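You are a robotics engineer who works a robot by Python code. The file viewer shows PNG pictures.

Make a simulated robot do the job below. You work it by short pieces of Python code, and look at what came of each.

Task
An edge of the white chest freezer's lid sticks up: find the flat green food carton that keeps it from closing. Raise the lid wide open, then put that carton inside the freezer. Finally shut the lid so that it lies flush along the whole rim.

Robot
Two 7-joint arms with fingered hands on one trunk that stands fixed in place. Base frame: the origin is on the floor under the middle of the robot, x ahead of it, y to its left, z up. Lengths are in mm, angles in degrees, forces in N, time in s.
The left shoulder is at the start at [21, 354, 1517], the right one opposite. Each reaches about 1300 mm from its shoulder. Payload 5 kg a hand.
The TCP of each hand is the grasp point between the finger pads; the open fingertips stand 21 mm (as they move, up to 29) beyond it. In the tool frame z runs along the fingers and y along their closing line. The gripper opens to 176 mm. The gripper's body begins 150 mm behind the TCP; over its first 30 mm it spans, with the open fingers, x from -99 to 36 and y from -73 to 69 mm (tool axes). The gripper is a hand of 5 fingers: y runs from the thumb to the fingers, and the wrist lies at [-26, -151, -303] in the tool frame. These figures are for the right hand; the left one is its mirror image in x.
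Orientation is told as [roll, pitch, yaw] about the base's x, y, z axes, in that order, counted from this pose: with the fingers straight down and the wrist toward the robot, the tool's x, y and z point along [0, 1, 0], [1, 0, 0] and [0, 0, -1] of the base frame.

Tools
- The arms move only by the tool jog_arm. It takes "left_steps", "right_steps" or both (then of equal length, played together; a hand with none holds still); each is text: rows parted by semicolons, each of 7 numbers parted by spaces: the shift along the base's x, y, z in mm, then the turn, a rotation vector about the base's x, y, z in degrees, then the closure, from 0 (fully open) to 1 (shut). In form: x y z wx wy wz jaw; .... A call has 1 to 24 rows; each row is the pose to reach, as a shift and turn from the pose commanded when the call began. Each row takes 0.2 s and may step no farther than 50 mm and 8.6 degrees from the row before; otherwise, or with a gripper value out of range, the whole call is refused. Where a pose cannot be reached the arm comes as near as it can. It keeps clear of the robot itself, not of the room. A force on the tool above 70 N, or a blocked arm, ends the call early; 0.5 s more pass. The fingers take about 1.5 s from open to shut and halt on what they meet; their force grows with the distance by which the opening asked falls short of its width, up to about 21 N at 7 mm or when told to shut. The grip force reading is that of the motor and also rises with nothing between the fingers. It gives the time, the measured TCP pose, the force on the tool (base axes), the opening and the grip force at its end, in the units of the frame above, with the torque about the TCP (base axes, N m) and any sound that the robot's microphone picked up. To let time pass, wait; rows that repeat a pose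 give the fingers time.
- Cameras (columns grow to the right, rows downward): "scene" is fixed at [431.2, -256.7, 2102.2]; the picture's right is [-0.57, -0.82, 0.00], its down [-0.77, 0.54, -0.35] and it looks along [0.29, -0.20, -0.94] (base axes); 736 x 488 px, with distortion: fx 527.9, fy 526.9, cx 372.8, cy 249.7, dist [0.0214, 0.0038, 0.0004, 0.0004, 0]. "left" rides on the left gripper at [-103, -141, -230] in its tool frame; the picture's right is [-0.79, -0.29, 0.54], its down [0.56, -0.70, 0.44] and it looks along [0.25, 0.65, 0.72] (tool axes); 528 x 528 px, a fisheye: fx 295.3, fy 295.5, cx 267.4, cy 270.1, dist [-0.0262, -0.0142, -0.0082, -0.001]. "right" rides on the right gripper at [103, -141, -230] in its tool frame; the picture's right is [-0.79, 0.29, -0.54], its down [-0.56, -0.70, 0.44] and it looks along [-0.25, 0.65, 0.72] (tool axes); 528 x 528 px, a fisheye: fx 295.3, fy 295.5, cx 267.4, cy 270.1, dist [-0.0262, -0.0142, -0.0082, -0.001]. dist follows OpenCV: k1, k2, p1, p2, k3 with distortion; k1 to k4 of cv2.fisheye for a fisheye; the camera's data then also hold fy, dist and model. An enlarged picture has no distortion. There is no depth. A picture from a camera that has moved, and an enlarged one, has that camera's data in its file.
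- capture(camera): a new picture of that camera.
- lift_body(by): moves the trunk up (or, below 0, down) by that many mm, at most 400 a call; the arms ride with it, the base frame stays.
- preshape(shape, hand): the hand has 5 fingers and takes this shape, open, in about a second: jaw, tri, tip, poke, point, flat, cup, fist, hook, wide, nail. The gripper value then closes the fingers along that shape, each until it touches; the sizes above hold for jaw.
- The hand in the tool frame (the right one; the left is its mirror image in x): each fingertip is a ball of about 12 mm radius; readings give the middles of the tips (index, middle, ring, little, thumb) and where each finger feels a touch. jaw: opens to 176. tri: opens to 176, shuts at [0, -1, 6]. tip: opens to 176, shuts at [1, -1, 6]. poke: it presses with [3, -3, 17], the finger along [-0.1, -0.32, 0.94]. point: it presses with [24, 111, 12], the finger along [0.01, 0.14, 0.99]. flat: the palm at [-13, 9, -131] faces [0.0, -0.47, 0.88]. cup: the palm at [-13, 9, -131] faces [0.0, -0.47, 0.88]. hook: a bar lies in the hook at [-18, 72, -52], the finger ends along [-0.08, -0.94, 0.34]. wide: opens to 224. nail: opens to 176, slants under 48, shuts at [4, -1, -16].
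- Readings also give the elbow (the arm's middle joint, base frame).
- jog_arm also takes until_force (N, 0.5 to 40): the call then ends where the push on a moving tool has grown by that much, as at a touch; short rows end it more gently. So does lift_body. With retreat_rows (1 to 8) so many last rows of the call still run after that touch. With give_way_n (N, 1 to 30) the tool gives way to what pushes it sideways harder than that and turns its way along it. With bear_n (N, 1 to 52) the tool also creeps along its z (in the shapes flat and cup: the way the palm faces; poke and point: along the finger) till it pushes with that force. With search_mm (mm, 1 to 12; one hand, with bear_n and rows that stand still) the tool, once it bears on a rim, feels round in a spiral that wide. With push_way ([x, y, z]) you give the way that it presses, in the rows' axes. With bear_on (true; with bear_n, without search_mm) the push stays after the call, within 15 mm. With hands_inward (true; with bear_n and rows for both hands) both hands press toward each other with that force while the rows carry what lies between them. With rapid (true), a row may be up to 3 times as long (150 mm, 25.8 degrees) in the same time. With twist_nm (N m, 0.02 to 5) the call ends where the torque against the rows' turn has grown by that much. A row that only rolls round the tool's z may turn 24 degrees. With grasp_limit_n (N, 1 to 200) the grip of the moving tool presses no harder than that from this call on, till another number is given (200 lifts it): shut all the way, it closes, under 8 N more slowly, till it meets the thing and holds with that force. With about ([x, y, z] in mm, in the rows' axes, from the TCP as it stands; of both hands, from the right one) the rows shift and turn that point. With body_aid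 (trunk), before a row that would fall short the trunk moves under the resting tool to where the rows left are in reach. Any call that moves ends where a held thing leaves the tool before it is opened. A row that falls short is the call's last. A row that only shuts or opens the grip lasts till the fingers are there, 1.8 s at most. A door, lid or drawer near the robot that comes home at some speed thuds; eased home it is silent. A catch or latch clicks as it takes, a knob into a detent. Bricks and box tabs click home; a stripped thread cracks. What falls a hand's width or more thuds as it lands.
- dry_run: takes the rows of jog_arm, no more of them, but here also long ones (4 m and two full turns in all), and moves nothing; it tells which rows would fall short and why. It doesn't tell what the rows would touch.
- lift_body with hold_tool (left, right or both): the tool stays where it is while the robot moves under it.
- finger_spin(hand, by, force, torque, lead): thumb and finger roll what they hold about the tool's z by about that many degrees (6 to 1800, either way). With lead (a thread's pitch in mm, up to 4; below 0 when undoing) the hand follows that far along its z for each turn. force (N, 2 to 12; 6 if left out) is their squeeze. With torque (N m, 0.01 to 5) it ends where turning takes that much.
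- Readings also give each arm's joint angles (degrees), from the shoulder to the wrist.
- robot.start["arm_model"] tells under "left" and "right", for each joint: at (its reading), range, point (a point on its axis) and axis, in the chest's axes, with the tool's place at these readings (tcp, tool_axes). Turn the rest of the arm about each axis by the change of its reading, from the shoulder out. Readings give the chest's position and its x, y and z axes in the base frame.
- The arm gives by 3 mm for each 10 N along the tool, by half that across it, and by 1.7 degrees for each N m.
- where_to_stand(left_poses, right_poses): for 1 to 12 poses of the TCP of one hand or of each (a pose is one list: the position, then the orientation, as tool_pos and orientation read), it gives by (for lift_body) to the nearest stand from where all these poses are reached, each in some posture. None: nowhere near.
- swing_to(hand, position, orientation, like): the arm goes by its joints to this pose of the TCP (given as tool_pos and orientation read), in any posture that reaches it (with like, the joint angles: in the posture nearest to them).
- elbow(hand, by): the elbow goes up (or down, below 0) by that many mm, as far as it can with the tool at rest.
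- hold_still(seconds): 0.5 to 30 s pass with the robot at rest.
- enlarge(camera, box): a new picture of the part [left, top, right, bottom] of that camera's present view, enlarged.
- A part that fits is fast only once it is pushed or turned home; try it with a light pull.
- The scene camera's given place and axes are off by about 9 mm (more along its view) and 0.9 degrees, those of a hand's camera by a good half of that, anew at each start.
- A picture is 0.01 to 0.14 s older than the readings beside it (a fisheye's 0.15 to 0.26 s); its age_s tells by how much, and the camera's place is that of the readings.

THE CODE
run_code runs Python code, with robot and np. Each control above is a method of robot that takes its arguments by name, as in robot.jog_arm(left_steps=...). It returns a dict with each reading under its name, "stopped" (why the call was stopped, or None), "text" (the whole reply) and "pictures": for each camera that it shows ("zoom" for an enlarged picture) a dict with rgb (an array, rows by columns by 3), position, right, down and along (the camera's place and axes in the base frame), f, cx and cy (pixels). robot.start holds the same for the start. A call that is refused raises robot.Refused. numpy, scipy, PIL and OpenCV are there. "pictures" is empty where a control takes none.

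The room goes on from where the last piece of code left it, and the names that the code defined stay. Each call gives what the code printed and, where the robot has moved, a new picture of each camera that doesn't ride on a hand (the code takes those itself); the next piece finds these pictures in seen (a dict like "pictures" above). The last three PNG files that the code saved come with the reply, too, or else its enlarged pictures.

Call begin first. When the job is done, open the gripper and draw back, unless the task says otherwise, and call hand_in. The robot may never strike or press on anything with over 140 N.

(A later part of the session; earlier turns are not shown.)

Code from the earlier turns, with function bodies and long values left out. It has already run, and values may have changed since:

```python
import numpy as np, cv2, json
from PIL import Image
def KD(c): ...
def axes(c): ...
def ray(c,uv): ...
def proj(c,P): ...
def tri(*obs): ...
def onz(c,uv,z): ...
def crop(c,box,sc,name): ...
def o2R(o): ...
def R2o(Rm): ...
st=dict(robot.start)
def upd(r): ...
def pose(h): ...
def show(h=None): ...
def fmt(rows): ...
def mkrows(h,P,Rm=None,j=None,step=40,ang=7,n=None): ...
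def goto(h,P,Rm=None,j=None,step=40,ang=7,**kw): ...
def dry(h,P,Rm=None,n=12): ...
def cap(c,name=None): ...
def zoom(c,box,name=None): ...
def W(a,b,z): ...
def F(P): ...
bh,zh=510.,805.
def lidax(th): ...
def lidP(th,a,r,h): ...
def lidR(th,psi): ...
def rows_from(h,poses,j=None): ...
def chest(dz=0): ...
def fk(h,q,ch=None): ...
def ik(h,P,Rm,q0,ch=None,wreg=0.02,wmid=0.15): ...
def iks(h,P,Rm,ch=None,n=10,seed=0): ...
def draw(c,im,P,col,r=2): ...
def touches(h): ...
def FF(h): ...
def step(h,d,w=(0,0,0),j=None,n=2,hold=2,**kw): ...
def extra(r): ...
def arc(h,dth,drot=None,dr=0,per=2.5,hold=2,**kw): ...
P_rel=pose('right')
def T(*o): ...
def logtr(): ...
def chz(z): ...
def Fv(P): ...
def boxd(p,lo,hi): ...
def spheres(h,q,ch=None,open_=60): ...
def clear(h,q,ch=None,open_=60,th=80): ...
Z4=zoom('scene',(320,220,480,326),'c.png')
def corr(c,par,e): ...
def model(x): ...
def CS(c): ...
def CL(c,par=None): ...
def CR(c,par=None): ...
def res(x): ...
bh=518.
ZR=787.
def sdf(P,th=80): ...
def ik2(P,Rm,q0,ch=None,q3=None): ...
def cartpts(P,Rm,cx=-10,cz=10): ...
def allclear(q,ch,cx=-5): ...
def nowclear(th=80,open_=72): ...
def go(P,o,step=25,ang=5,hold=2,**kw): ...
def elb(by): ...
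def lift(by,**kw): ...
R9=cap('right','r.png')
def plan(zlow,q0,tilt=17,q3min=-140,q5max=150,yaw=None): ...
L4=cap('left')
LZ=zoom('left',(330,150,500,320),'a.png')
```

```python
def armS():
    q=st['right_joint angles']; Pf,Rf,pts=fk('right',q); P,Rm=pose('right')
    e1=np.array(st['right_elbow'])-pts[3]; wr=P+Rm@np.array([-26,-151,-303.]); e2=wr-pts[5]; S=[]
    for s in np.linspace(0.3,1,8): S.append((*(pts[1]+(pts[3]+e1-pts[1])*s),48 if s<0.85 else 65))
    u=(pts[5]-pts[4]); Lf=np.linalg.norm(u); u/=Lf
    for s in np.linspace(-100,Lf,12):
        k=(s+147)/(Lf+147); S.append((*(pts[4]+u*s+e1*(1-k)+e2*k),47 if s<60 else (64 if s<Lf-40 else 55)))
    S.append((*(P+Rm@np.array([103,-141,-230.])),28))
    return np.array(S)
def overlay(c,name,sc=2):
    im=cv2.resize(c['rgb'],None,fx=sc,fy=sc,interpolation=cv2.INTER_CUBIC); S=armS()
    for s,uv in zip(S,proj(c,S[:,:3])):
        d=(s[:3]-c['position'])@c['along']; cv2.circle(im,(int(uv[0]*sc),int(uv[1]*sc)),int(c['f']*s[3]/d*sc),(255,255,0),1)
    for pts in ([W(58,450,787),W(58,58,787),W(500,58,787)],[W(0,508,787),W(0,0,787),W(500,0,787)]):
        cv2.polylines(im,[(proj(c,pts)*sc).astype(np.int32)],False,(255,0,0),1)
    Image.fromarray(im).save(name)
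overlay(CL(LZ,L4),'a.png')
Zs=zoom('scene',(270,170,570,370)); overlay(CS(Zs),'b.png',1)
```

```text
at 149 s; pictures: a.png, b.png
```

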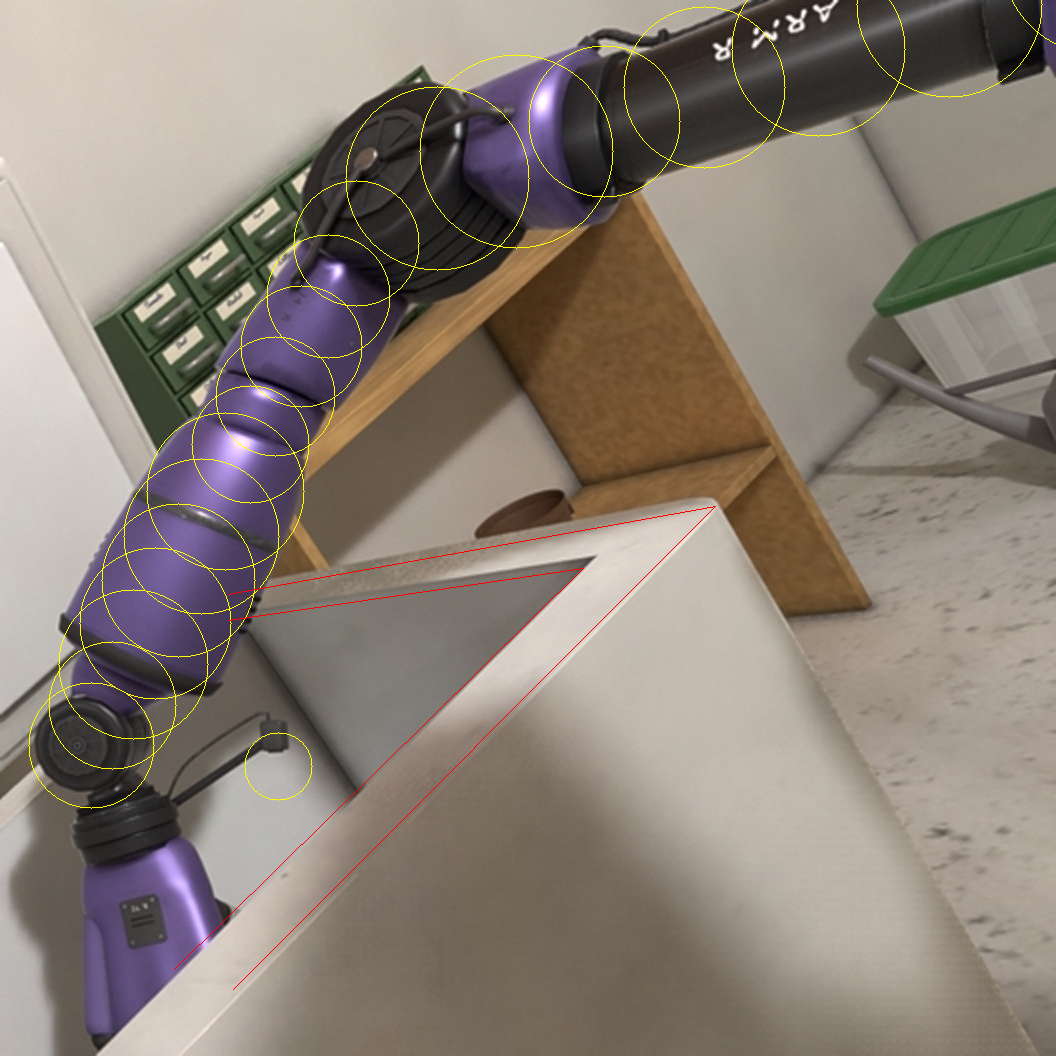

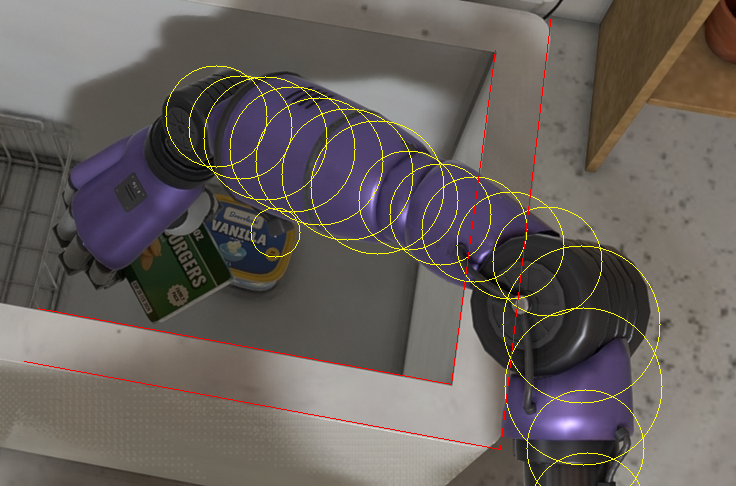

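```python
def armspheres(pts,e1,e2,P,Rm,open_):
    S=[];nm=[]
    for s in np.linspace(0.3,0.9,10): S.append((*(pts[1]+(pts[3]+e1-pts[1])*s),48 if s<0.75 else 62)); nm.append('upper')
    u=(pts[5]-pts[4]); Lf=np.linalg.norm(u); u/=Lf
    S.append((*(pts[3]+e1+18*u),82)); nm.append('elbow')
    for s in np.linspace(-100,Lf,26):
        k=(s+147)/(Lf+147); S.append((*(pts[4]+u*s+e1*(1-k)+e2*k),52 if s<60 else (68 if s<Lf-40 else 55))); nm.append('fore')
    for p,r_,n_ in [((108,-150,-245),30,'cam'),((40,-148,-265),15,'cam'),((-26,-110,-250),50,'hand'),((-26,-70,-200),50,'hand'),((0,-20,-150),45,'hand'),((-55,-20,-150),45,'hand'),((10,30+open_/3,-100),25,'hand'),((-70,30+open_/3,-100),25,'hand'),((10,open_+10,-45),15,'hand'),((-75,open_+10,-55),15,'hand'),((10,open_,6),13,'hand'),((-48,open_,0),13,'hand'),((0,-open_,5),13,'hand'),((0,-open_*0.6-45,-70),25,'hand')]:
        S.append((*(P+Rm@np.array(p)),r_)); nm.append(n_)
    C=cartpts(P,Rm,0,11)
    if HOLD:
        for c in C: S.append((*c,0)); nm.append('carton')
    return np.array(S),np.array(nm),C
HOLD=True
def errs():
    q=st['right_joint angles']; Pf,Rf,pts=fk('right',q); P,Rm=pose('right')
    return np.array(st['right_elbow'])-pts[3], P+Rm@np.array([-26,-151,-303.])-pts[5], pts
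def nowclear(th=80,open_=75):
    e1,e2,pts=errs(); P,Rm=pose('right'); S,nm,C=armspheres(pts,e1,e2,P,Rm,open_); d=sdf(S[:,:3],th)-S[:,3]
    out={str(n):int(d[nm==n].min()) for n in dict.fromkeys(nm)}
    print('TCP',F(P),st['right_orientation'],'q',np.round(st['right_joint angles']),'elb',F(st['right_elbow']).round(),'\n   clr',out,'low %.0f'%C[:,2].min(),'F',FF('right'),'w',st['right_grip_width'],st['stopped'])
    return out
E1,E2,_=errs(); print(E1.round(),E2.round()); ch=chest()
def allclear(q,ch,cx=0):
    P,Rm,pts=fk('right',q,ch); P=P+E2; S,nm,C=armspheres(pts,E1,E2,P,Rm,85); d=sdf(S[:,:3])-S[:,3]
    d[nm=='carton']+=5
    return d,C,P,Rm,pts
for tilt in (15,20,25):
    plan(185,np.array([104,31,-140,63,150,-30,-90.]),tilt,-143,160)
for cz in (1000,920,880):
    ch=chz(cz); print(cz,end=' '); plan(185,np.array([104,31,-140,63,150,-30,-90.]),20,-143,160)
ch=chest()
q=np.array([104,31,-140,63,150,-30,-90.]); PL=[]
for z in (185,200,220,250,290,340):
    q,P,o=plan(z,q,19,-142,158); PL.append((P,o))
```

```text
[ 6.  3. -7.] [ 18.   0. -21.]
185 ok clr 24 TCP [439. 182. 238.] [-10.  11.  87.] q [ 106.   30. -142.   63.  160.  -30. -103.] elb [ 56.  53. 912.] wr [343. 209. 586.]
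185 ok clr 27 TCP [436. 185. 242.] [-12.  11.  90.] q [ 106.   31. -142.   65.  160.  -29. -108.] elb [ 44.  57. 916.] wr [332. 208. 588.]
185 ok clr 27 TCP [436. 185. 242.] [-12.  11.  90.] q [ 106.   31. -142.   65.  160.  -29. -108.] elb [ 44.  57. 916.] wr [332. 208. 588.]
1000 185 ok clr 20 TCP [416. 185. 244.] [-14.  12.  97.] q [  98.   31. -139.   60.  160.  -32. -118.] elb [ 35.  43. 920.] wr [314. 209. 591.]
920 185 ok clr 27 TCP [438. 186. 242.] [-12.  13.  89.] q [ 114.   33. -143.   72.  153.  -28.  -99.] elb [ 40.  72. 916.] wr [341. 204. 591.]
880 185 ok clr 25 TCP [437. 188. 245.] [-12.  16.  89.] q [ 123.   35. -143.   80.  138.  -27.  -84.] elb [ 33.  85. 914.] wr [354. 190. 598.]
185 ok clr 26 TCP [435. 185. 242.] [-12.  12.  90.] q [ 106.   31. -141.   65.  158.  -30. -107.] elb [ 43.  57. 915.] wr [334. 207. 589.]
200 ok clr 28 TCP [438. 185. 256.] [-12.  11.  89.] q [ 107.   32. -140.   66.  158.  -30. -106.] elb [ 36.  60. 923.] wr [332. 210. 601.]
220 ok clr 29 TCP [440. 187. 278.] [-15.  10.  87.] q [ 110.   34. -141.   71.  158.  -26. -105.] elb [ 19.  65. 943.] wr [320. 203. 620.]
250 ok clr 42 TCP [396. 204. 308.] [-10.  16.  93.] q [ 114.   35. -142.   72.  145.  -34.  -96.] elb [ 11.  67. 970.] wr [320. 218. 661.]
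290 ok clr 67 TCP [408. 235. 346.] [-10.  16. 102.] q [ 115.   33. -142.   64.  152.  -44. -110.] elb [ 29.  63. 978.] wr [340. 262. 700.]
340 ok clr 92 TCP [415. 264. 395.] [ -9.  17. 106.] q [ 117.   32. -142.   60.  152.  -51. -113.] elb [ 37.  60. 997.] wr [353. 290. 750.]
at 149 s; pictures: none, as the robot has not moved
```

```python
for P,o in [(W(420,240,460),[-8,13,86]),(W(420,235,400),[-9,13,88]),(W(422,218,345),[-10,13,89])]:
    c=go(P,o,step=10,until_force=8)
    if st['stopped'] or min(c.values())<30: break
    if st['right_joint angles'][2]>-139: elb(25)
upd(robot.hold_still(seconds=0.5)); nowclear()
L4=cap('left'); LZ=zoom('left',(350,170,500,320)); overlay(CL(LZ,L4),'a.png')
R10=cap('right','r.png')
```

```text
TCP [418.6 240.5 458.7] [-8.0, 12.9, 85.9] q [ 120.   40. -132.   70.  138.  -47.  -84.] elb [ -22.   75. 1011.] 
   clr {'upper': 156, 'elbow': 133, 'fore': 86, 'cam': 108, 'hand': 90, 'carton': 76} low 407 F [-0.1  0.5 -3. ] w 116.9 None
TCP [418.8 240.3 458.7] [-7.9, 12.9, 85.9] q [ 122.   37. -139.   70.  146.  -44.  -88.] elb [  -2.   71. 1034.] 
   clr {'upper': 173, 'elbow': 154, 'fore': 104, 'cam': 108, 'hand': 90, 'carton': 76} low 407 F [-0.4  0.7 -3.7] w 116.9 None
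   []
TCP [420.9 238.1 401.9] [-9.4, 13.1, 88.2] q [ 113.   39. -129.   68.  136.  -44.  -88.] elb [-17.  79. 970.] 
   clr {'upper': 122, 'elbow': 92, 'fore': 50, 'cam': 108, 'hand': 84, 'carton': 75} low 348 F [ 0.1  0.1 -2.8] w 116.5 None
TCP [422.  238.1 399.8] [-9.1, 13.2, 88.2] q [ 118.   37. -138.   68.  145.  -42.  -92.] elb [  2.  74. 992.] 
   clr {'upper': 138, 'elbow': 112, 'fore': 68, 'cam': 108, 'hand': 84, 'carton': 75} low 346 F [ 0.9  1.1 -3.2] w 116.4 None
   []
TCP [421.1 217.  345.8] [-10.0, 12.9, 88.8] q [ 109.   39. -128.   69.  135.  -40.  -88.] elb [-12.  76. 941.] 
   clr {'upper': 95, 'elbow': 61, 'fore': 30, 'cam': 88, 'hand': 62, 'carton': 54} low 291 F [-0.   0.4 -3. ] w 116.5 None
TCP [421.1 217.1 345.3] [-10.0, 12.9, 88.9] q [ 112.   36. -136.   69.  144.  -37.  -93.] elb [  8.  74. 962.] 
   clr {'upper': 112, 'elbow': 81, 'fore': 45, 'cam': 88, 'hand': 62, 'carton': 54} low 291 F [ 0.1 -0.1 -1.9] w 116.5 None
   []
TCP [421.2 216.5 347.2] [-10.0, 12.9, 88.9] q [ 112.   36. -136.   69.  144.  -37.  -93.] elb [  9.  77. 963.] 
   clr {'upper': 113, 'elbow': 82, 'fore': 47, 'cam': 87, 'hand': 61, 'carton': 54} low 293 F [ 0.1 -0.4 -3.7] w 116.5 None
at 162 s; pictures: scene, a.png, r.png
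```

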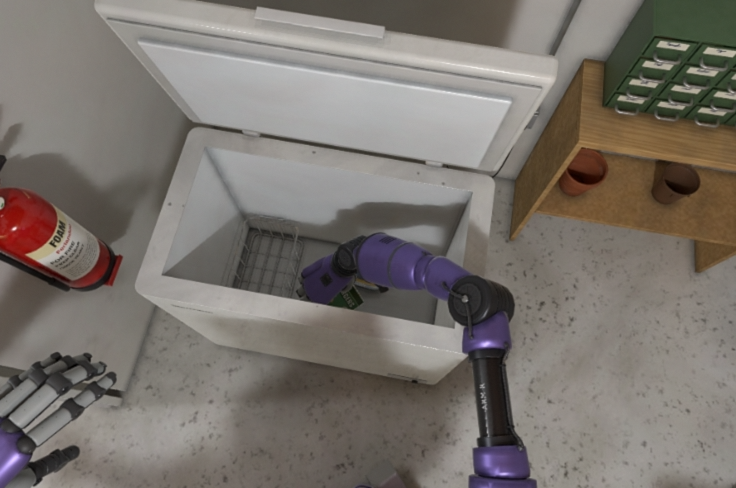

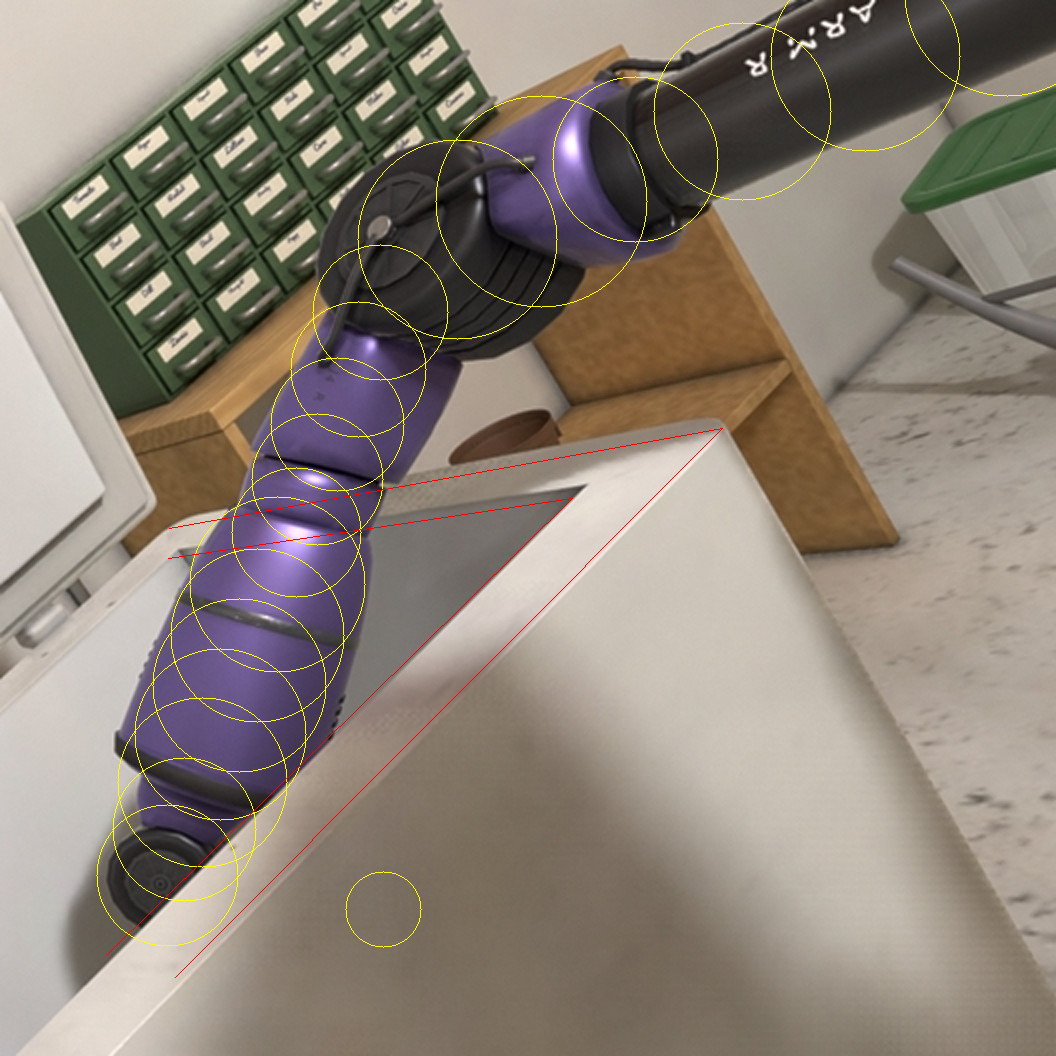

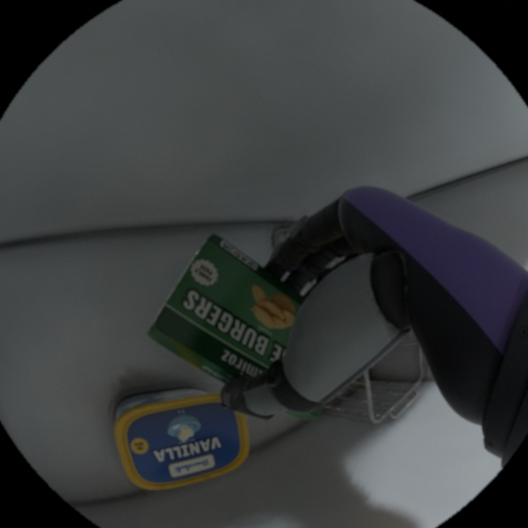

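```python
c=CR(R10); print(F(c['position']))
Pt,e=tri((c,(140,445)),(CR(R9),(164,456)),(CS(Z4),(278,250))); print('sticker',F(Pt),e)
print([F(onz(c,uv,Pt[2])) for uv in [(116,425),(130,409),(180,401),(220,396),(246,415),(247,460),(140,488)]])
for z in (170,185,200): print(z,'front wall foot',F(onz(c,(120,231),z)),'back wall foot',F(onz(c,(105,499),z)),'basket',F(onz(c,(330,415),z+10)))
RZ=zoom('right',(90,350,290,520),'a.png')
```

```text
[254.6 177.7 583.8]
sticker [282.8 337.4 230.3] [2.1, 2.9, 4.7]
[array([260.8, 301.7, 230.3]), array([285.1, 286.1, 230.3]), array([350.9, 293.6, 230.3]), array([407.1, 304.7, 230.3]), array([438.3, 346.6, 230.3]), array([420.1, 419.5, 230.3]), array([255.3, 399.5, 230.3])]
170 front wall foot [328.2  55.5 170. ] back wall foot [188.5 444.  170. ] basket [650.5 458.  180. ]
185 front wall foot [325.5  60.  185. ] back wall foot [191.  434.4 185. ] basket [635.7 447.6 195. ]
200 front wall foot [322.8  64.4 200. ] back wall foot [193.3 424.7 200. ] basket [621.1 437.2 210. ]
at 162 s; pictures: a.png
```

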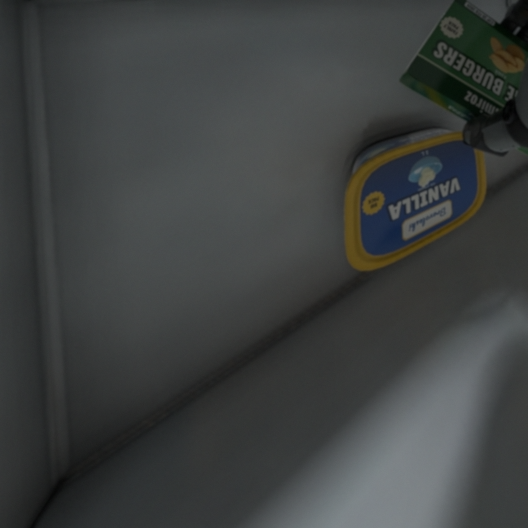

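```python
def armspheres(pts,e1,e2,P,Rm,open_):
    S=[];nm=[]
    for s in np.linspace(0.3,0.9,10): S.append((*(pts[1]+(pts[3]+e1-pts[1])*s),48 if s<0.75 else 64)); nm.append('upper')
    u=(pts[5]-pts[4]); Lf=np.linalg.norm(u); u/=Lf
    S.append((*(pts[3]+e1+12*u),84)); nm.append('elbow')
    for s in np.linspace(-80,Lf,30):
        k=(s+147)/(Lf+147); S.append((*(pts[4]+u*s+e1*(1-k)+e2*k),np.interp(s,[-80,20,50,90,150,Lf-60,Lf],[68,52,48,60,68,72,55]))); nm.append('fore')
    for p,r_,n_ in [((108,-150,-245),30,'cam'),((40,-148,-265),15,'cam'),((-26,-110,-250),50,'hand'),((-26,-70,-200),50,'hand'),((0,-20,-150),45,'hand'),((-55,-20,-150),45,'hand'),((10,30+open_/3,-100),25,'hand'),((-70,30+open_/3,-100),25,'hand'),((10,open_+10,-45),15,'hand'),((-75,open_+10,-55),15,'hand'),((10,open_,6),13,'hand'),((-48,open_,0),13,'hand'),((0,-open_,5),13,'hand'),((0,-open_*0.6-45,-70),25,'hand')]:
        S.append((*(P+Rm@np.array(p)),r_)); nm.append(n_)
    C=cartpts(P,Rm,0,11)
    if HOLD:
        for c in C: S.append((*c,0)); nm.append('carton')
    return np.array(S),np.array(nm),C
def sdf(P,th=80):
    p=Fv(P)
    d=[boxd(p,(0,0,0),(884,58,ZR)),boxd(p,(0,450,0),(884,508,ZR)),boxd(p,(0,0,0),(55,508,ZR)),boxd(p,(826,0,0),(884,508,ZR)),
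       boxd(p,(252,286,0),(360,430,240)),boxd(p,(360,296,0),(435,430,240)),boxd(p,(605,58,0),(826,450,320))]
    t=np.radians(th); r_=-(p[:,1]-bh)*np.cos(t)+(p[:,2]-zh)*np.sin(t); h_=(p[:,1]-bh)*np.sin(t)+(p[:,2]-zh)*np.cos(t)
    d.append(boxd(np.c_[p[:,0],r_,h_],(0,0,-35),(884,520,60)))
    return np.min(d,0)
E1,E2,_=errs(); print(E1.round(),E2.round()); ch=chest(); nowclear()
for tilt in (14,20,26):
    plan(168,np.array([104,31,-140,63,150,-30,-90.]),tilt,-143,160)
q=np.array([104,31,-140,63,150,-30,-90.]); PL=[]
for z in (168,185,200,220,250):
    q,P,o=plan(z,q,18,-142,158); PL.append((P,o))
```

```text
[11. -1. -2.] [ 16.  -0. -16.]
TCP [421.2 216.5 347.2] [-10.0, 12.9, 88.9] q [ 112.   36. -136.   69.  144.  -37.  -93.] elb [  9.  77. 963.] 
   clr {'upper': 111, 'elbow': 84, 'fore': 53, 'cam': 87, 'hand': 61, 'carton': 54} low 293 F [ 0.1 -0.4 -3.7] w 116.5 None
168 ok clr 14 TCP [414. 175. 217.] [-6. 12. 73.] q [ 105.   30. -143.   65.  155.  -25.  -85.] elb [ 50.  53. 904.] wr [328. 195. 562.]
168 ok clr 17 TCP [378. 174. 219.] [-5. 18. 91.] q [ 105.   30. -142.   65.  147.  -34.  -94.] elb [ 50.  53. 906.] wr [332. 200. 570.]
168 ok clr 17 TCP [378. 174. 219.] [-5. 18. 91.] q [ 105.   30. -142.   65.  147.  -34.  -94.] elb [ 50.  53. 906.] wr [332. 200. 570.]
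168 ok clr 17 TCP [387. 174. 220.] [-6. 17. 90.] q [ 105.   30. -142.   65.  148.  -32.  -94.] elb [ 49.  54. 907.] wr [333. 198. 571.]
185 ok clr 17 TCP [383. 174. 223.] [-5. 17. 91.] q [ 105.   31. -142.   65.  148.  -33.  -95.] elb [ 47.  55. 908.] wr [331. 200. 574.]
200 ok clr 17 TCP [383. 174. 223.] [-5. 17. 91.] q [ 105.   31. -142.   65.  148.  -33.  -95.] elb [ 47.  55. 908.] wr [331. 200. 574.]
220 ok clr 17 TCP [383. 174. 223.] [-5. 17. 91.] q [ 105.   31. -142.   65.  148.  -33.  -95.] elb [ 47.  55. 908.] wr [331. 200. 574.]
250 ok clr 17 TCP [383. 174. 223.] [-5. 17. 91.] q [ 105.   31. -142.   65.  148.  -33.  -95.] elb [ 47.  55. 908.] wr [331. 200. 574.]
at 162 s; pictures: none, as the robot has not moved
```

```python
def elbq(by):
    r=upd(robot.elbow(hand='right',by=by))
elbq(25); nowclear()
for P,o in [(W(416,205,325),[-9,14,89]),(W(410,194,305),[-9,15,89]),(W(405,186,285),[-8,15,89]),(W(402,181,268),[-8,16,89])]:
    c=go(P,o,step=9,hold=0,until_force=5)
    if st['stopped'] or min(c.values())<18: break
    if st['right_joint angles'][2]>-142: elbq(20); nowclear()
upd(robot.hold_still(seconds=0.5)); nowclear()
L4=cap('left'); LZ=zoom('left',(380,180,490,290),'a.png')
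R11=cap('right','r.png')
```

```text
TCP [421.6 216.4 347.6] [-10.1, 12.9, 88.9] q [ 116.   34. -144.   69.  155.  -35.  -99.] elb [ 30.  69. 982.] 
   clr {'upper': 127, 'elbow': 102, 'fore': 68, 'cam': 87, 'hand': 61, 'carton': 54} low 293 F [ 0.2  0.1 -2.3] w 116.5 None
TCP [417.1 206.9 323.5] [-8.9, 13.7, 89.0] q [ 113.   34. -141.   68.  150.  -35.  -96.] elb [ 30.  69. 964.] 
   clr {'upper': 113, 'elbow': 85, 'fore': 58, 'cam': 78, 'hand': 52, 'carton': 44} low 270 F [-1.1  0.9 -3.3] w 116.4 None
TCP [415.2 207.3 324.6] [-8.7, 14.0, 89.1] q [ 116.   31. -147.   69.  158.  -34. -100.] elb [ 47.  64. 977.] 
   clr {'upper': 123, 'elbow': 97, 'fore': 59, 'cam': 79, 'hand': 52, 'carton': 45} low 271 F [ 0.1 -0.5 -3.4] w 116.4 None
TCP [410.7 192.2 302.3] [-9.2, 14.8, 88.9] q [ 113.   32. -145.   70.  153.  -31.  -97.] elb [ 38.  67. 964.] 
   clr {'upper': 113, 'elbow': 84, 'fore': 47, 'cam': 59, 'hand': 36, 'carton': 30} low 247 F [ 0.3  0.3 -4.1] w 116.4 None
TCP [404.9 185.4 288.5] [-8.1, 15.1, 89.2] q [ 111.   33. -141.   70.  146.  -32.  -93.] elb [ 31.  65. 946.] 
   clr {'upper': 96, 'elbow': 66, 'fore': 40, 'cam': 55, 'hand': 30, 'carton': 23} low 235 F [-0.   0.1 -1.5] w 116.4 None
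TCP [403.3 185.5 287.5] [-7.9, 15.2, 89.2] q [ 113.   31. -147.   70.  155.  -31.  -98.] elb [ 54.  64. 962.] 
   clr {'upper': 110, 'elbow': 81, 'fore': 43, 'cam': 55, 'hand': 30, 'carton': 23} low 234 F [ 1.1  0.4 -2.6] w 116.4 None
TCP [404.8 179.5 268.6] [-8.2, 15.9, 89.0] q [ 110.   31. -144.   69.  150.  -30.  -95.] elb [ 50.  65. 944.] 
   clr {'upper': 95, 'elbow': 64, 'fore': 39, 'cam': 46, 'hand': 23, 'carton': 17} low 214 F [-1.3  0.4 -2.3] w 116.4 None
TCP [404.7 179.4 268.3] [-8.1, 15.9, 89.0] q [ 110.   31. -144.   69.  150.  -30.  -95.] elb [ 49.  60. 944.] 
   clr {'upper': 94, 'elbow': 63, 'fore': 36, 'cam': 46, 'hand': 23, 'carton': 17} low 214 F [ 1.   0.  -4.2] w 116.4 None
at 172 s; pictures: scene, a.png, r.png
```

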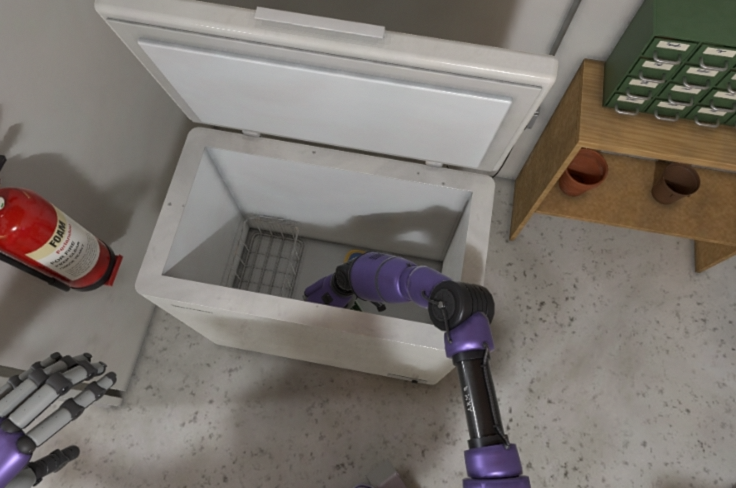

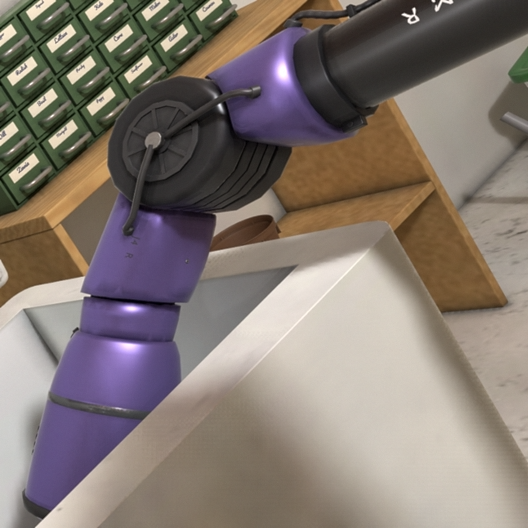

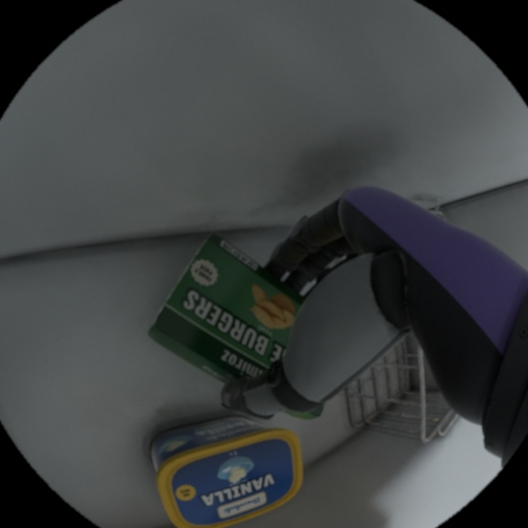

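```python
P,Rm=pose('right'); print(np.array([F(P+Rm@np.array([sx*92,-2+sy*59,27])) for sx in(-1,1) for sy in(-1,1)]))
c=CR(R11); Pt,e=tri((c,(186,492)),(CR(R10),(140,445)),(CS(Z4),(278,250))); print('sticker',F(Pt),e,[F(onz(c,uv,Pt[2])) for uv in [(165,465),(215,445),(275,429),(296,440)]])
for z in (259,250,241,232,223,214,205):
    c=go(W(406,183,z),[-8,16,87],step=12,hold=0,until_force=3)
    if st['stopped'] or min(c['fore'],c['elbow'],c['upper'])<14 or FF('right')[2]>1.0: break
    if st['right_joint angles'][2]>-142: elbq(15)
r=upd(robot.hold_still(seconds=0.7)); nowclear(); print(extra(r))
L4=cap('left'); LZ=zoom('left',(380,180,490,290),'a.png')
R12=cap('right','r.png')
```

```text
[[425.5 291.1 271.8]
 [507.3 212.4 239.4]
 [294.1 164.8 246.8]
 [375.9  86.1 214.5]]
sticker [283.2 335.1 238.3] [1.7, 3.6, 3.9] [array([273.3, 293.5, 238.3]), array([332.6, 289.5, 238.3]), array([408.1, 301.5, 238.3]), array([433.5, 331.2, 238.3])]
TCP [406.2 183.7 258.8] [-7.9, 16.1, 86.9] q [ 109.   31. -143.   68.  149.  -30.  -92.] elb [ 53.  64. 934.] 
   clr {'upper': 86, 'elbow': 54, 'fore': 34, 'cam': 44, 'hand': 29, 'carton': 20} low 205 F [-0.7  0.1 -2.6] w 116.4 None
TCP [403.4 182.6 249.9] [-8.0, 16.1, 86.9] q [ 108.   31. -142.   67.  147.  -30.  -91.] elb [ 50.  65. 922.] 
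   clr {'upper': 74, 'elbow': 42, 'fore': 28, 'cam': 43, 'hand': 28, 'carton': 13} low 196 F [ 0.5 -0.2 -3.3] w 116.4 None
TCP [404.6 182.3 239.4] [-8.0, 16.1, 87.0] q [ 108.   30. -145.   66.  152.  -29.  -95.] elb [ 60.  61. 922.] 
   clr {'upper': 74, 'elbow': 41, 'fore': 25, 'cam': 43, 'hand': 28, 'carton': 3} low 185 F [-0.6  0.1 -3.8] w 116.4 None
TCP [405.4 183.7 231.9] [-7.9, 16.1, 87.1] q [ 106.   30. -142.   65.  149.  -30.  -94.] elb [ 57.  60. 909.] 
   clr {'upper': 63, 'elbow': 29, 'fore': 19, 'cam': 45, 'hand': 29, 'carton': 1} low 178 F [-0.1 -0.6 -2.6] w 116.4 None
TCP [405.6 182.9 225.8] [-7.8, 16.0, 87.1] q [ 105.   30. -141.   64.  149.  -30.  -94.] elb [ 57.  56. 902.] 
   clr {'upper': 57, 'elbow': 22, 'fore': 13, 'cam': 45, 'hand': 29, 'carton': 2} low 172 F [-0.   1.  -1.4] w 116.3 None
TCP [405.4 182.3 223.8] [-8.1, 15.6, 86.9] q [ 105.   30. -141.   64.  149.  -30.  -94.] elb [ 55.  61. 900.] 
   clr {'upper': 55, 'elbow': 20, 'fore': 13, 'cam': 44, 'hand': 28, 'carton': 2} low 170 F [ 0.3 -0.1 -1.4] w 116.3 None
['left_mean force: [-0.06, 0.14, -0.21]', 'right_mean force: [0.11, 0.15, -1.86]', 'right_touch: [[11.4, 60.6, 7.7], [-18.7, 60.5, 7.0], [-47.9, 59.8, 0.3], -, [0.1, -63.8, 5.5]]']
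at 178 s; pictures: scene, a.png, r.png
```

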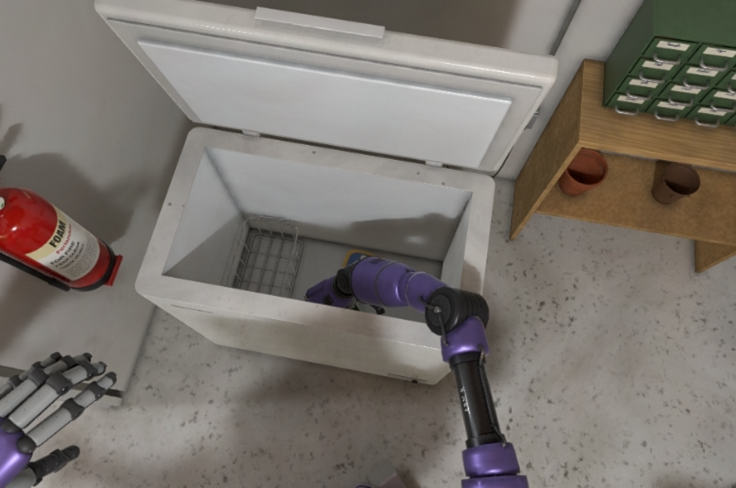

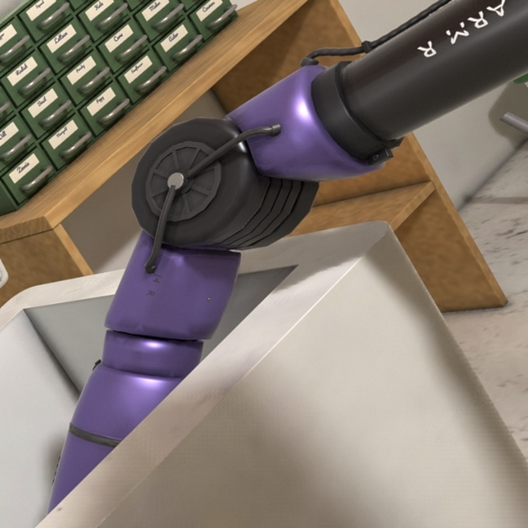

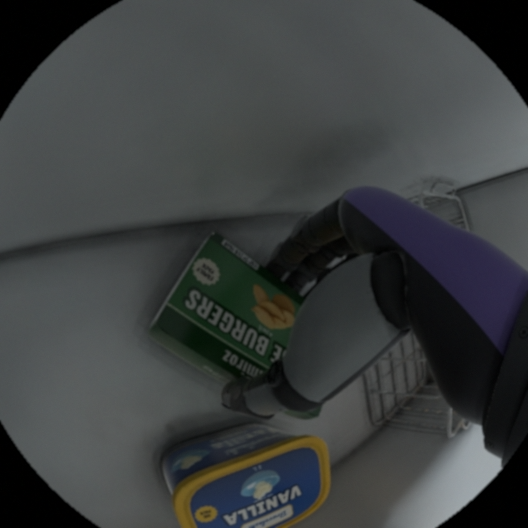

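```python
elbq(12); nowclear()
for lim in (4,1.5):
    r=step('right',[0,0,0],j=1.0,n=1,hold=5,grasp_limit_n=lim)
R13=cap('right','a.png')
r=step('right',[0,0,0],j=0.2,n=1,hold=4)
upd(robot.hold_still(seconds=0.7)); HOLD=False; nowclear(open_=85)
R14=cap('right','r.png')
```

```text
TCP [405.4 181.9 223.2] [-8.0, 15.5, 86.8] q [ 106.   29. -144.   64.  155.  -29.  -98.] elb [ 64.  57. 908.] 
   clr {'upper': 62, 'elbow': 27, 'fore': 15, 'cam': 44, 'hand': 28, 'carton': 2} low 169 F [ 0.9  0.4 -1.7] w 116.3 None
[405.2 182.5 223. ] F [-0.1 -0.1 -2.4] T [0.0, 0.02, 0.02] w 120.2 gf 4.5 None ['left_mean force: [-0.29, -0.08, -0.05]', 'right_mean force: [0.08, 0.17, -2.37]', 'right_touch: [[10.8, 60.1, 7.4], [-19.4, 61.1, 7.4], [-49.1, 59.5, 0.4], -, [-1.1, -62.8, 6.1]]']
[406.2 182.  224.1] F [-0.7  0.1  0.5] T [-0.02, -0.02, 0.02] w 119.6 gf 1.8 stopped in row 5 (right hand): the held thing left the tool; the commanded pose is now the measured one ['left_mean force: [0.15, 0.0, 0.02]', 'right_mean force: [0.38, 0.24, -1.9]', 'stopped in row 5 (right hand): the held thing left the tool; the commanded pose is now the measured one']
[405.6 181.9 224.1] F [-0.2  0.4 -0.3] T [-0.01, -0.03, 0.03] w 143.2 gf 0.0 None ['left_mean force: [-0.14, -0.14, -0.02]', 'right_mean force: [0.17, 0.06, -0.06]']
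TCP [405.7 181.8 224.1] [-8.4, 15.8, 86.9] q [ 106.   29. -144.   65.  155.  -28.  -98.] elb [ 61.  56. 912.] 
   clr {'upper': 66, 'elbow': 32, 'fore': 16, 'cam': 42, 'hand': 25} low 169 F [-1.1 -0.1 -0.2] w 143.2 None
at 185 s; pictures: scene, a.png, r.png
```

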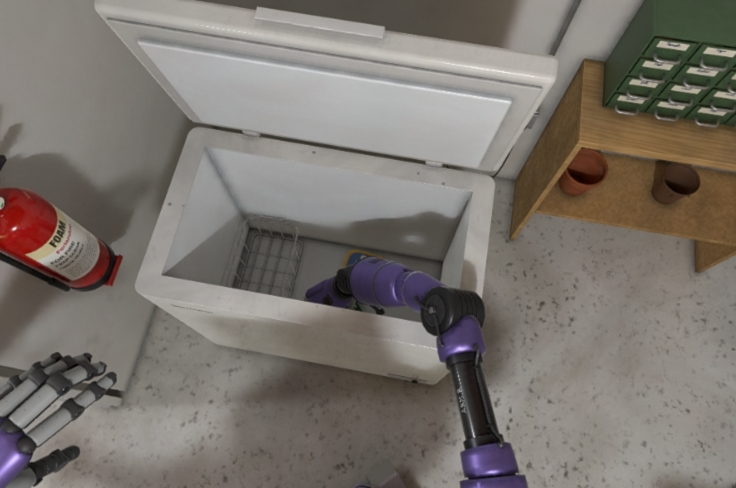

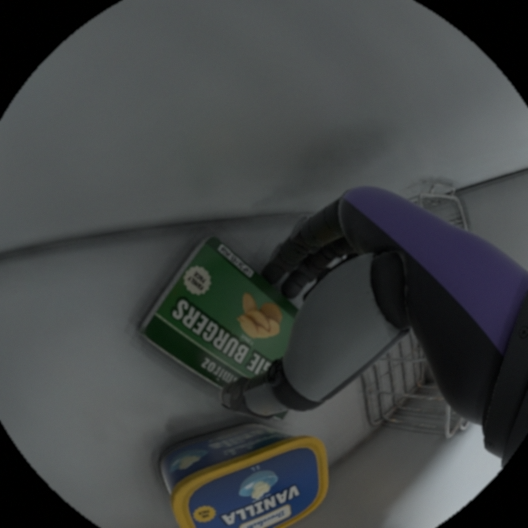

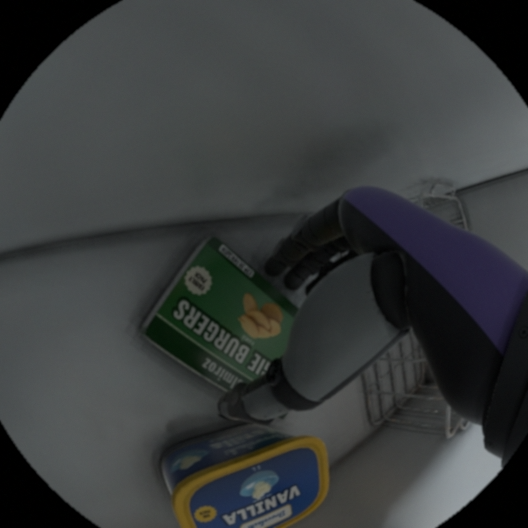

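```python
for P,o in [(W(406,183,240),[-8,16,87]),(W(406,185,260),[-8,16,87]),(W(408,190,285),[-8,15,87]),(W(414,205,320),[-9,14,88]),(W(420,225,370),[-9,13,88]),(W(420,240,450),[-8,13,86]),(W(420,240,560),[-6,12,82])]:
    c=go(P,o,step=12,hold=0)
    if st['stopped'] or min(c.values())<10: break
    if st['right_joint angles'][2]>-140: elbq(25)
upd(robot.hold_still(seconds=0.7))
R15=cap('right','r.png')
```

```text
TCP [405.2 183.2 240.4] [-7.7, 16.0, 87.0] q [ 107.   30. -143.   65.  152.  -30.  -95.] elb [ 55.  58. 918.] 
   clr {'upper': 71, 'elbow': 37, 'fore': 22, 'cam': 45, 'hand': 29} low 187 F [ 0.4  0.6 -0.8] w 143.4 None
TCP [405.6 184.9 261.2] [-8.3, 15.9, 86.8] q [ 108.   32. -141.   68.  146.  -30.  -91.] elb [ 43.  65. 927.] 
   clr {'upper': 79, 'elbow': 47, 'fore': 30, 'cam': 45, 'hand': 30} low 207 F [0.4 0.3 0. ] w 143.4 None
TCP [409.1 191.5 284.2] [-8.0, 15.1, 87.0] q [ 108.   34. -137.   68.  141.  -34.  -88.] elb [ 23.  68. 930.] 
   clr {'upper': 82, 'elbow': 51, 'fore': 26, 'cam': 55, 'hand': 38} low 231 F [ 0.6 -0.4 -0.2] w 143.4 None
TCP [414.9 204.1 320.1] [-8.7, 13.9, 88.1] q [ 113.   34. -140.   69.  148.  -35.  -94.] elb [ 26.  72. 962.] 
   clr {'upper': 110, 'elbow': 82, 'fore': 54, 'cam': 73, 'hand': 50} low 267 F [0.6 0.4 0.1] w 143.4 None
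TCP [420.4 226.3 368.3] [-9.0, 13.0, 88.1] q [ 112.   38. -131.   68.  138.  -41.  -89.] elb [ -7.  74. 958.] 
   clr {'upper': 108, 'elbow': 80, 'fore': 50, 'cam': 97, 'hand': 73} low 315 F [ 0.1 -0.4 -0.4] w 143.4 None
TCP [419.7 240.6 452.2] [-8.0, 13.2, 86.2] q [ 117.   41. -127.   70.  133.  -48.  -82.] elb [-28.  78. 990.] 
   clr {'upper': 138, 'elbow': 114, 'fore': 87, 'cam': 108, 'hand': 89} low 400 F [ 0.7  0.4 -0.3] w 143.4 None
TCP [423.  238.9 561.1] [-6.5, 11.9, 81.7] q [ 124.   44. -124.   73.  130.  -55.  -72.] elb [ -58.   76. 1035.] 
   clr {'upper': 179, 'elbow': 165, 'fore': 126, 'cam': 105, 'hand': 94} low 512 F [-0.5  0.5 -0.2] w 143.4 None
at 199 s; pictures: scene, r.png
```

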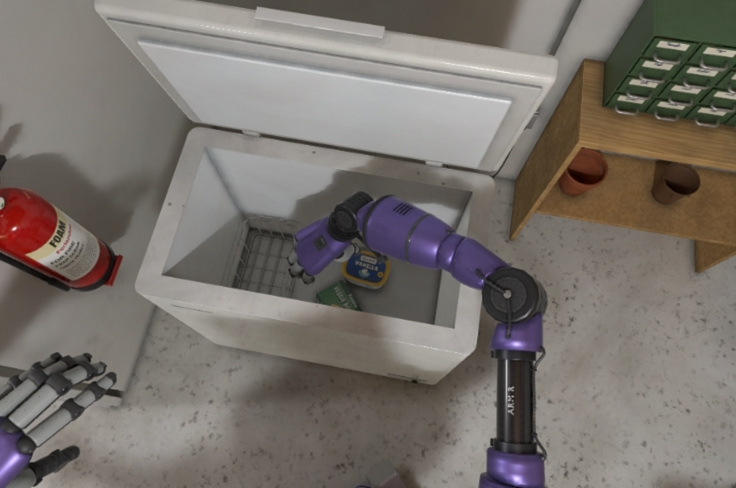

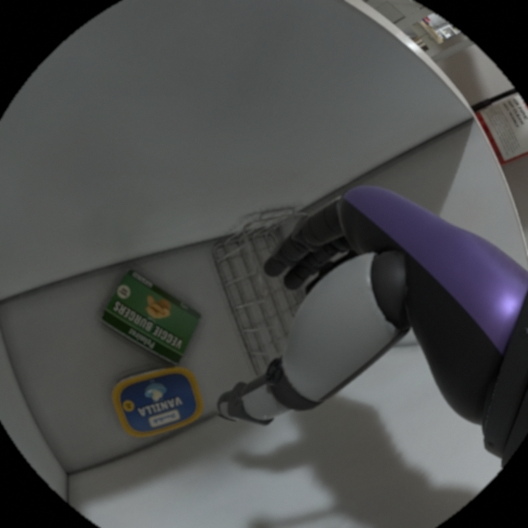

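```python
go(W(425,235,740),[-4,8,68]); go(W(440,215,900),[0,2,40]); go(W(430,200,980),[0,0,5])
for i in range(4):
    c=lift(100,hold_tool='both')
    if st['stopped'] or min(c.values())<60: break
show('left')
```

```text
TCP [426.7 235.5 739.2] [-3.9, 8.1, 68.1] q [ 133.   46. -119.   74.  129.  -62.  -53.] elb [ -94.   62. 1104.] 
   clr {'upper': 241, 'elbow': 242, 'fore': 97, 'cam': 201, 'hand': 115} low 698 F [ 0.1 -0.6 -0.2] w 143.4 None
TCP [439.3 211.9 902.8] [-0.1, 2.1, 39.9] q [ 147.   48. -121.   81.  123.  -60.  -16.] elb [-139.   32. 1176.] 
   clr {'upper': 308, 'elbow': 311, 'fore': 128, 'cam': 239, 'hand': 125} low 873 F [ 0.6 -1.1 -0.2] w 143.4 None
TCP [431.6 202.  978. ] [0.2, -0.2, 5.0] q [ 152.   49. -116.   91.   97.  -67.   35.] elb [-159.   15. 1200.] 
   clr {'upper': 332, 'elbow': 332, 'fore': 209, 'cam': 309, 'hand': 111} low 950 F [-0.6  0.1  0. ] w 143.4 None
[-228.0, 573.0] [  65.2   -0.6 1068.4] pitch 12.3
TCP [431.1 200.9 977.3] [0.0, 0.0, 5.0] q [ 141.   49. -121.   93.   92.  -59.   38.] elb [-165.   10. 1273.] 
   clr {'upper': 396, 'elbow': 328, 'fore': 210, 'cam': 310, 'hand': 112} low 950 F [-0.2  1.1 -0.9] w 143.4 None
   []
[-328.0, 473.0] [  45.8    0.8 1169.7] pitch 7.4
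TCP [430.5 202.3 978. ] [0.0, -0.1, 5.0] q [ 131.   48. -125.   94.   87.  -50.   42.] elb [-161.   11. 1351.] 
   clr {'upper': 393, 'elbow': 326, 'fore': 208, 'cam': 309, 'hand': 110} low 951 F [-0.4  0.1 -0.1] w 143.4 None
   []
[-428.0, 373.0] [  33.3   -0.6 1267.4] pitch 4.1
TCP [430.9 202.3 977.8] [0.1, -0.1, 5.0] q [ 122.   47. -129.   93.   80.  -43.   48.] elb [-150.   12. 1418.] 
   clr {'upper': 399, 'elbow': 333, 'fore': 207, 'cam': 308, 'hand': 110} low 951 F [-0.6  0.1 -0.2] w 143.4 None
   []
[-528.0, 273.0] [  26.    -0.8 1370.4] pitch 2.1
TCP [431.2 200.6 977.5] [0.1, -0.1, 5.0] q [ 112.   45. -131.   91.   72.  -36.   55.] elb [-126.   19. 1482.] 
   clr {'upper': 405, 'elbow': 339, 'fore': 207, 'cam': 310, 'hand': 112} low 950 F [ 0.7 -0.1 -0.5] w 143.4 None
   []
left t 216.3 pos [762.9, 148.1, 1098.0] ori [-0.2, -38.2, -71.5] F [0.0, -1.0, -0.5] T [0.01, 0.0, -0.05] w 176.2 gf 0.0 elb [295.2, 626.2, 1051.1] J [36.8, 34.4, -22.6, 101.7, 96.7, -59.9, -43.4] stop None
at 216 s; pictures: scene
```

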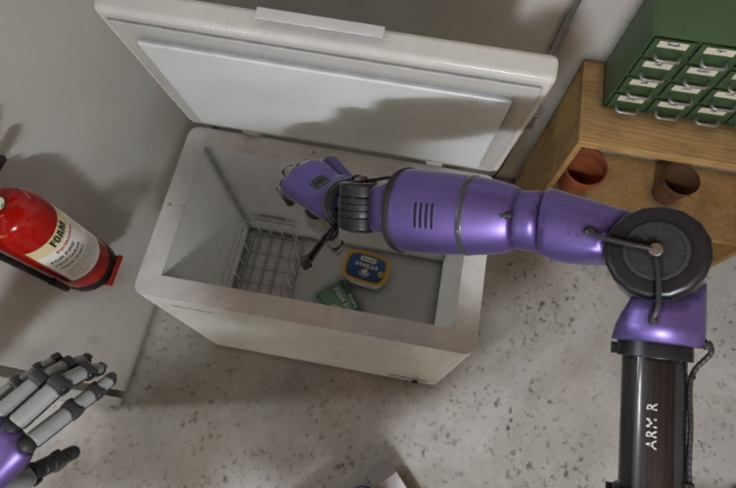

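```python
r=step('right',[0,0,0],j=0.2,n=1,hold=0,grasp_limit_n=200)
Rrel=P_rel[1]; orel=R2o(Rrel); print(orel)
go(W(390,230,1150),[4,-8,-30]); elb(-250)
go(W(390,280,1330),orel)
er,en=lidax(80)
ps=[(W(388,330,1410),Rrel),(P_rel[0]+115*er,Rrel),(P_rel[0],Rrel)]+[(lidP(th,390,490,45),lidR(th+2,8)) for th in (70,55,40,25,10)]
print(robot.dry_run(right_steps=fmt(rows_from('right',ps)))['text'])
```

```text
[431.1 201.5 979.2] F [ 0.3  0.  -1.1] T [0.02, -0.03, 0.01] w 143.4 gf 0.1 None ['left_mean force: [0.16, 0.04, 0.07]', 'right_mean force: [-0.24, -0.18, -0.35]']
[  8.  -11.8 -46. ]
TCP [ 390.5  229.  1149. ] [4.0, -8.1, -30.1] q [ 118.   50. -119.  101.   59.  -69.   90.] elb [-173.    9. 1513.] 
   clr {'upper': 437, 'elbow': 378, 'fore': 291, 'cam': 341, 'hand': 70} low 1108 F [-0.2 -1.3  1.5] w 143.4 None
TCP [ 390.4  229.9 1149.1] [4.0, -8.1, -30.0] q [ 70.  48. -53. 101.  36. -94.  68.] elb [-146.   19. 1260.] 
   clr {'upper': 385, 'elbow': 316, 'fore': 273, 'cam': 340, 'hand': 70} low 1108 F [-0.1 -0.  -0.1] w 143.5 None
   []
TCP [ 390.3  279.2 1329.6] [7.9, -11.5, -46.1] q [  84.   40.  -51.   90.   31. -107.   70.] elb [ -75.   26. 1346.] 
   clr {'upper': 362, 'elbow': 291, 'fore': 268, 'cam': 363, 'hand': 35} low 1279 F [-0.3  0.3  0. ] w 143.5 None
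every row is in reach
right fingertips at the last pose, as now bent (base frame): [[789.0, -348.0, 1014.0], [771.0, -371.0, 1014.0], [748.0, -390.0, 1015.0], [711.0, -396.0, 1021.0], [757.0, -331.0, 852.0]]
at 225 s; pictures: scene
```

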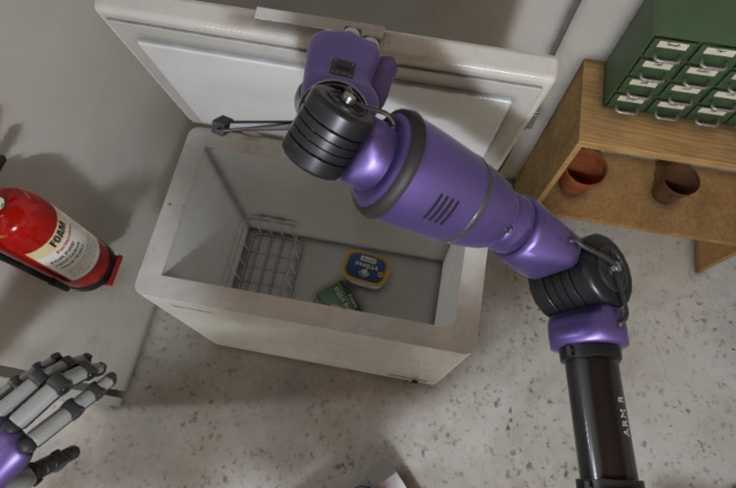

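```python
go(W(388,300,1412),orel); go(P_rel[0]+115*er,orel)
upd(robot.hold_still(seconds=0.5))
go(P_rel[0],orel,step=15,until_force=5)
r=step('right',[0,0,0],j=0.38,n=1,hold=3)
R16=cap('right','r.png')
```

```text
TCP [ 386.   300.4 1411.4] [7.9, -12.1, -45.9] q [  92.   38.  -52.   83.   33. -107.   65.] elb [ -55.   23. 1398.] 
   clr {'upper': 369, 'elbow': 300, 'fore': 284, 'cam': 403, 'hand': 98} low 1361 F [ 0.6 -0.4  0.4] w 143.5 None
TCP [ 387.5  468.3 1408.5] [7.9, -11.7, -46.1] q [ 97.  32. -52.  52.  29. -88.  51.] elb [  -9.    8. 1434.] 
   clr {'upper': 384, 'elbow': 317, 'fore': 274, 'cam': 311, 'hand': 62} low 1358 F [ 0.3 -0.3  0. ] w 143.5 None
TCP [ 390.   482.8 1294.8] [7.9, -11.8, -46.1] q [ 88.  35. -53.  57.  29. -83.  56.] elb [ -31.   18. 1370.] 
   clr {'upper': 366, 'elbow': 292, 'fore': 191, 'cam': 202, 'hand': -23} low 1244 F [ 0.1 -0.5 -0.2] w 143.5 None
[ 390.1  483.  1294.5] F [ 0.4 -1.1 -0.2] T [-0.01, 0.02, -0.03] w 108.7 gf 0.0 None ['left_mean force: [0.1, 0.01, 0.17]', 'right_mean force: [0.05, 0.35, -0.01]']
at 237 s; pictures: scene, r.png
```

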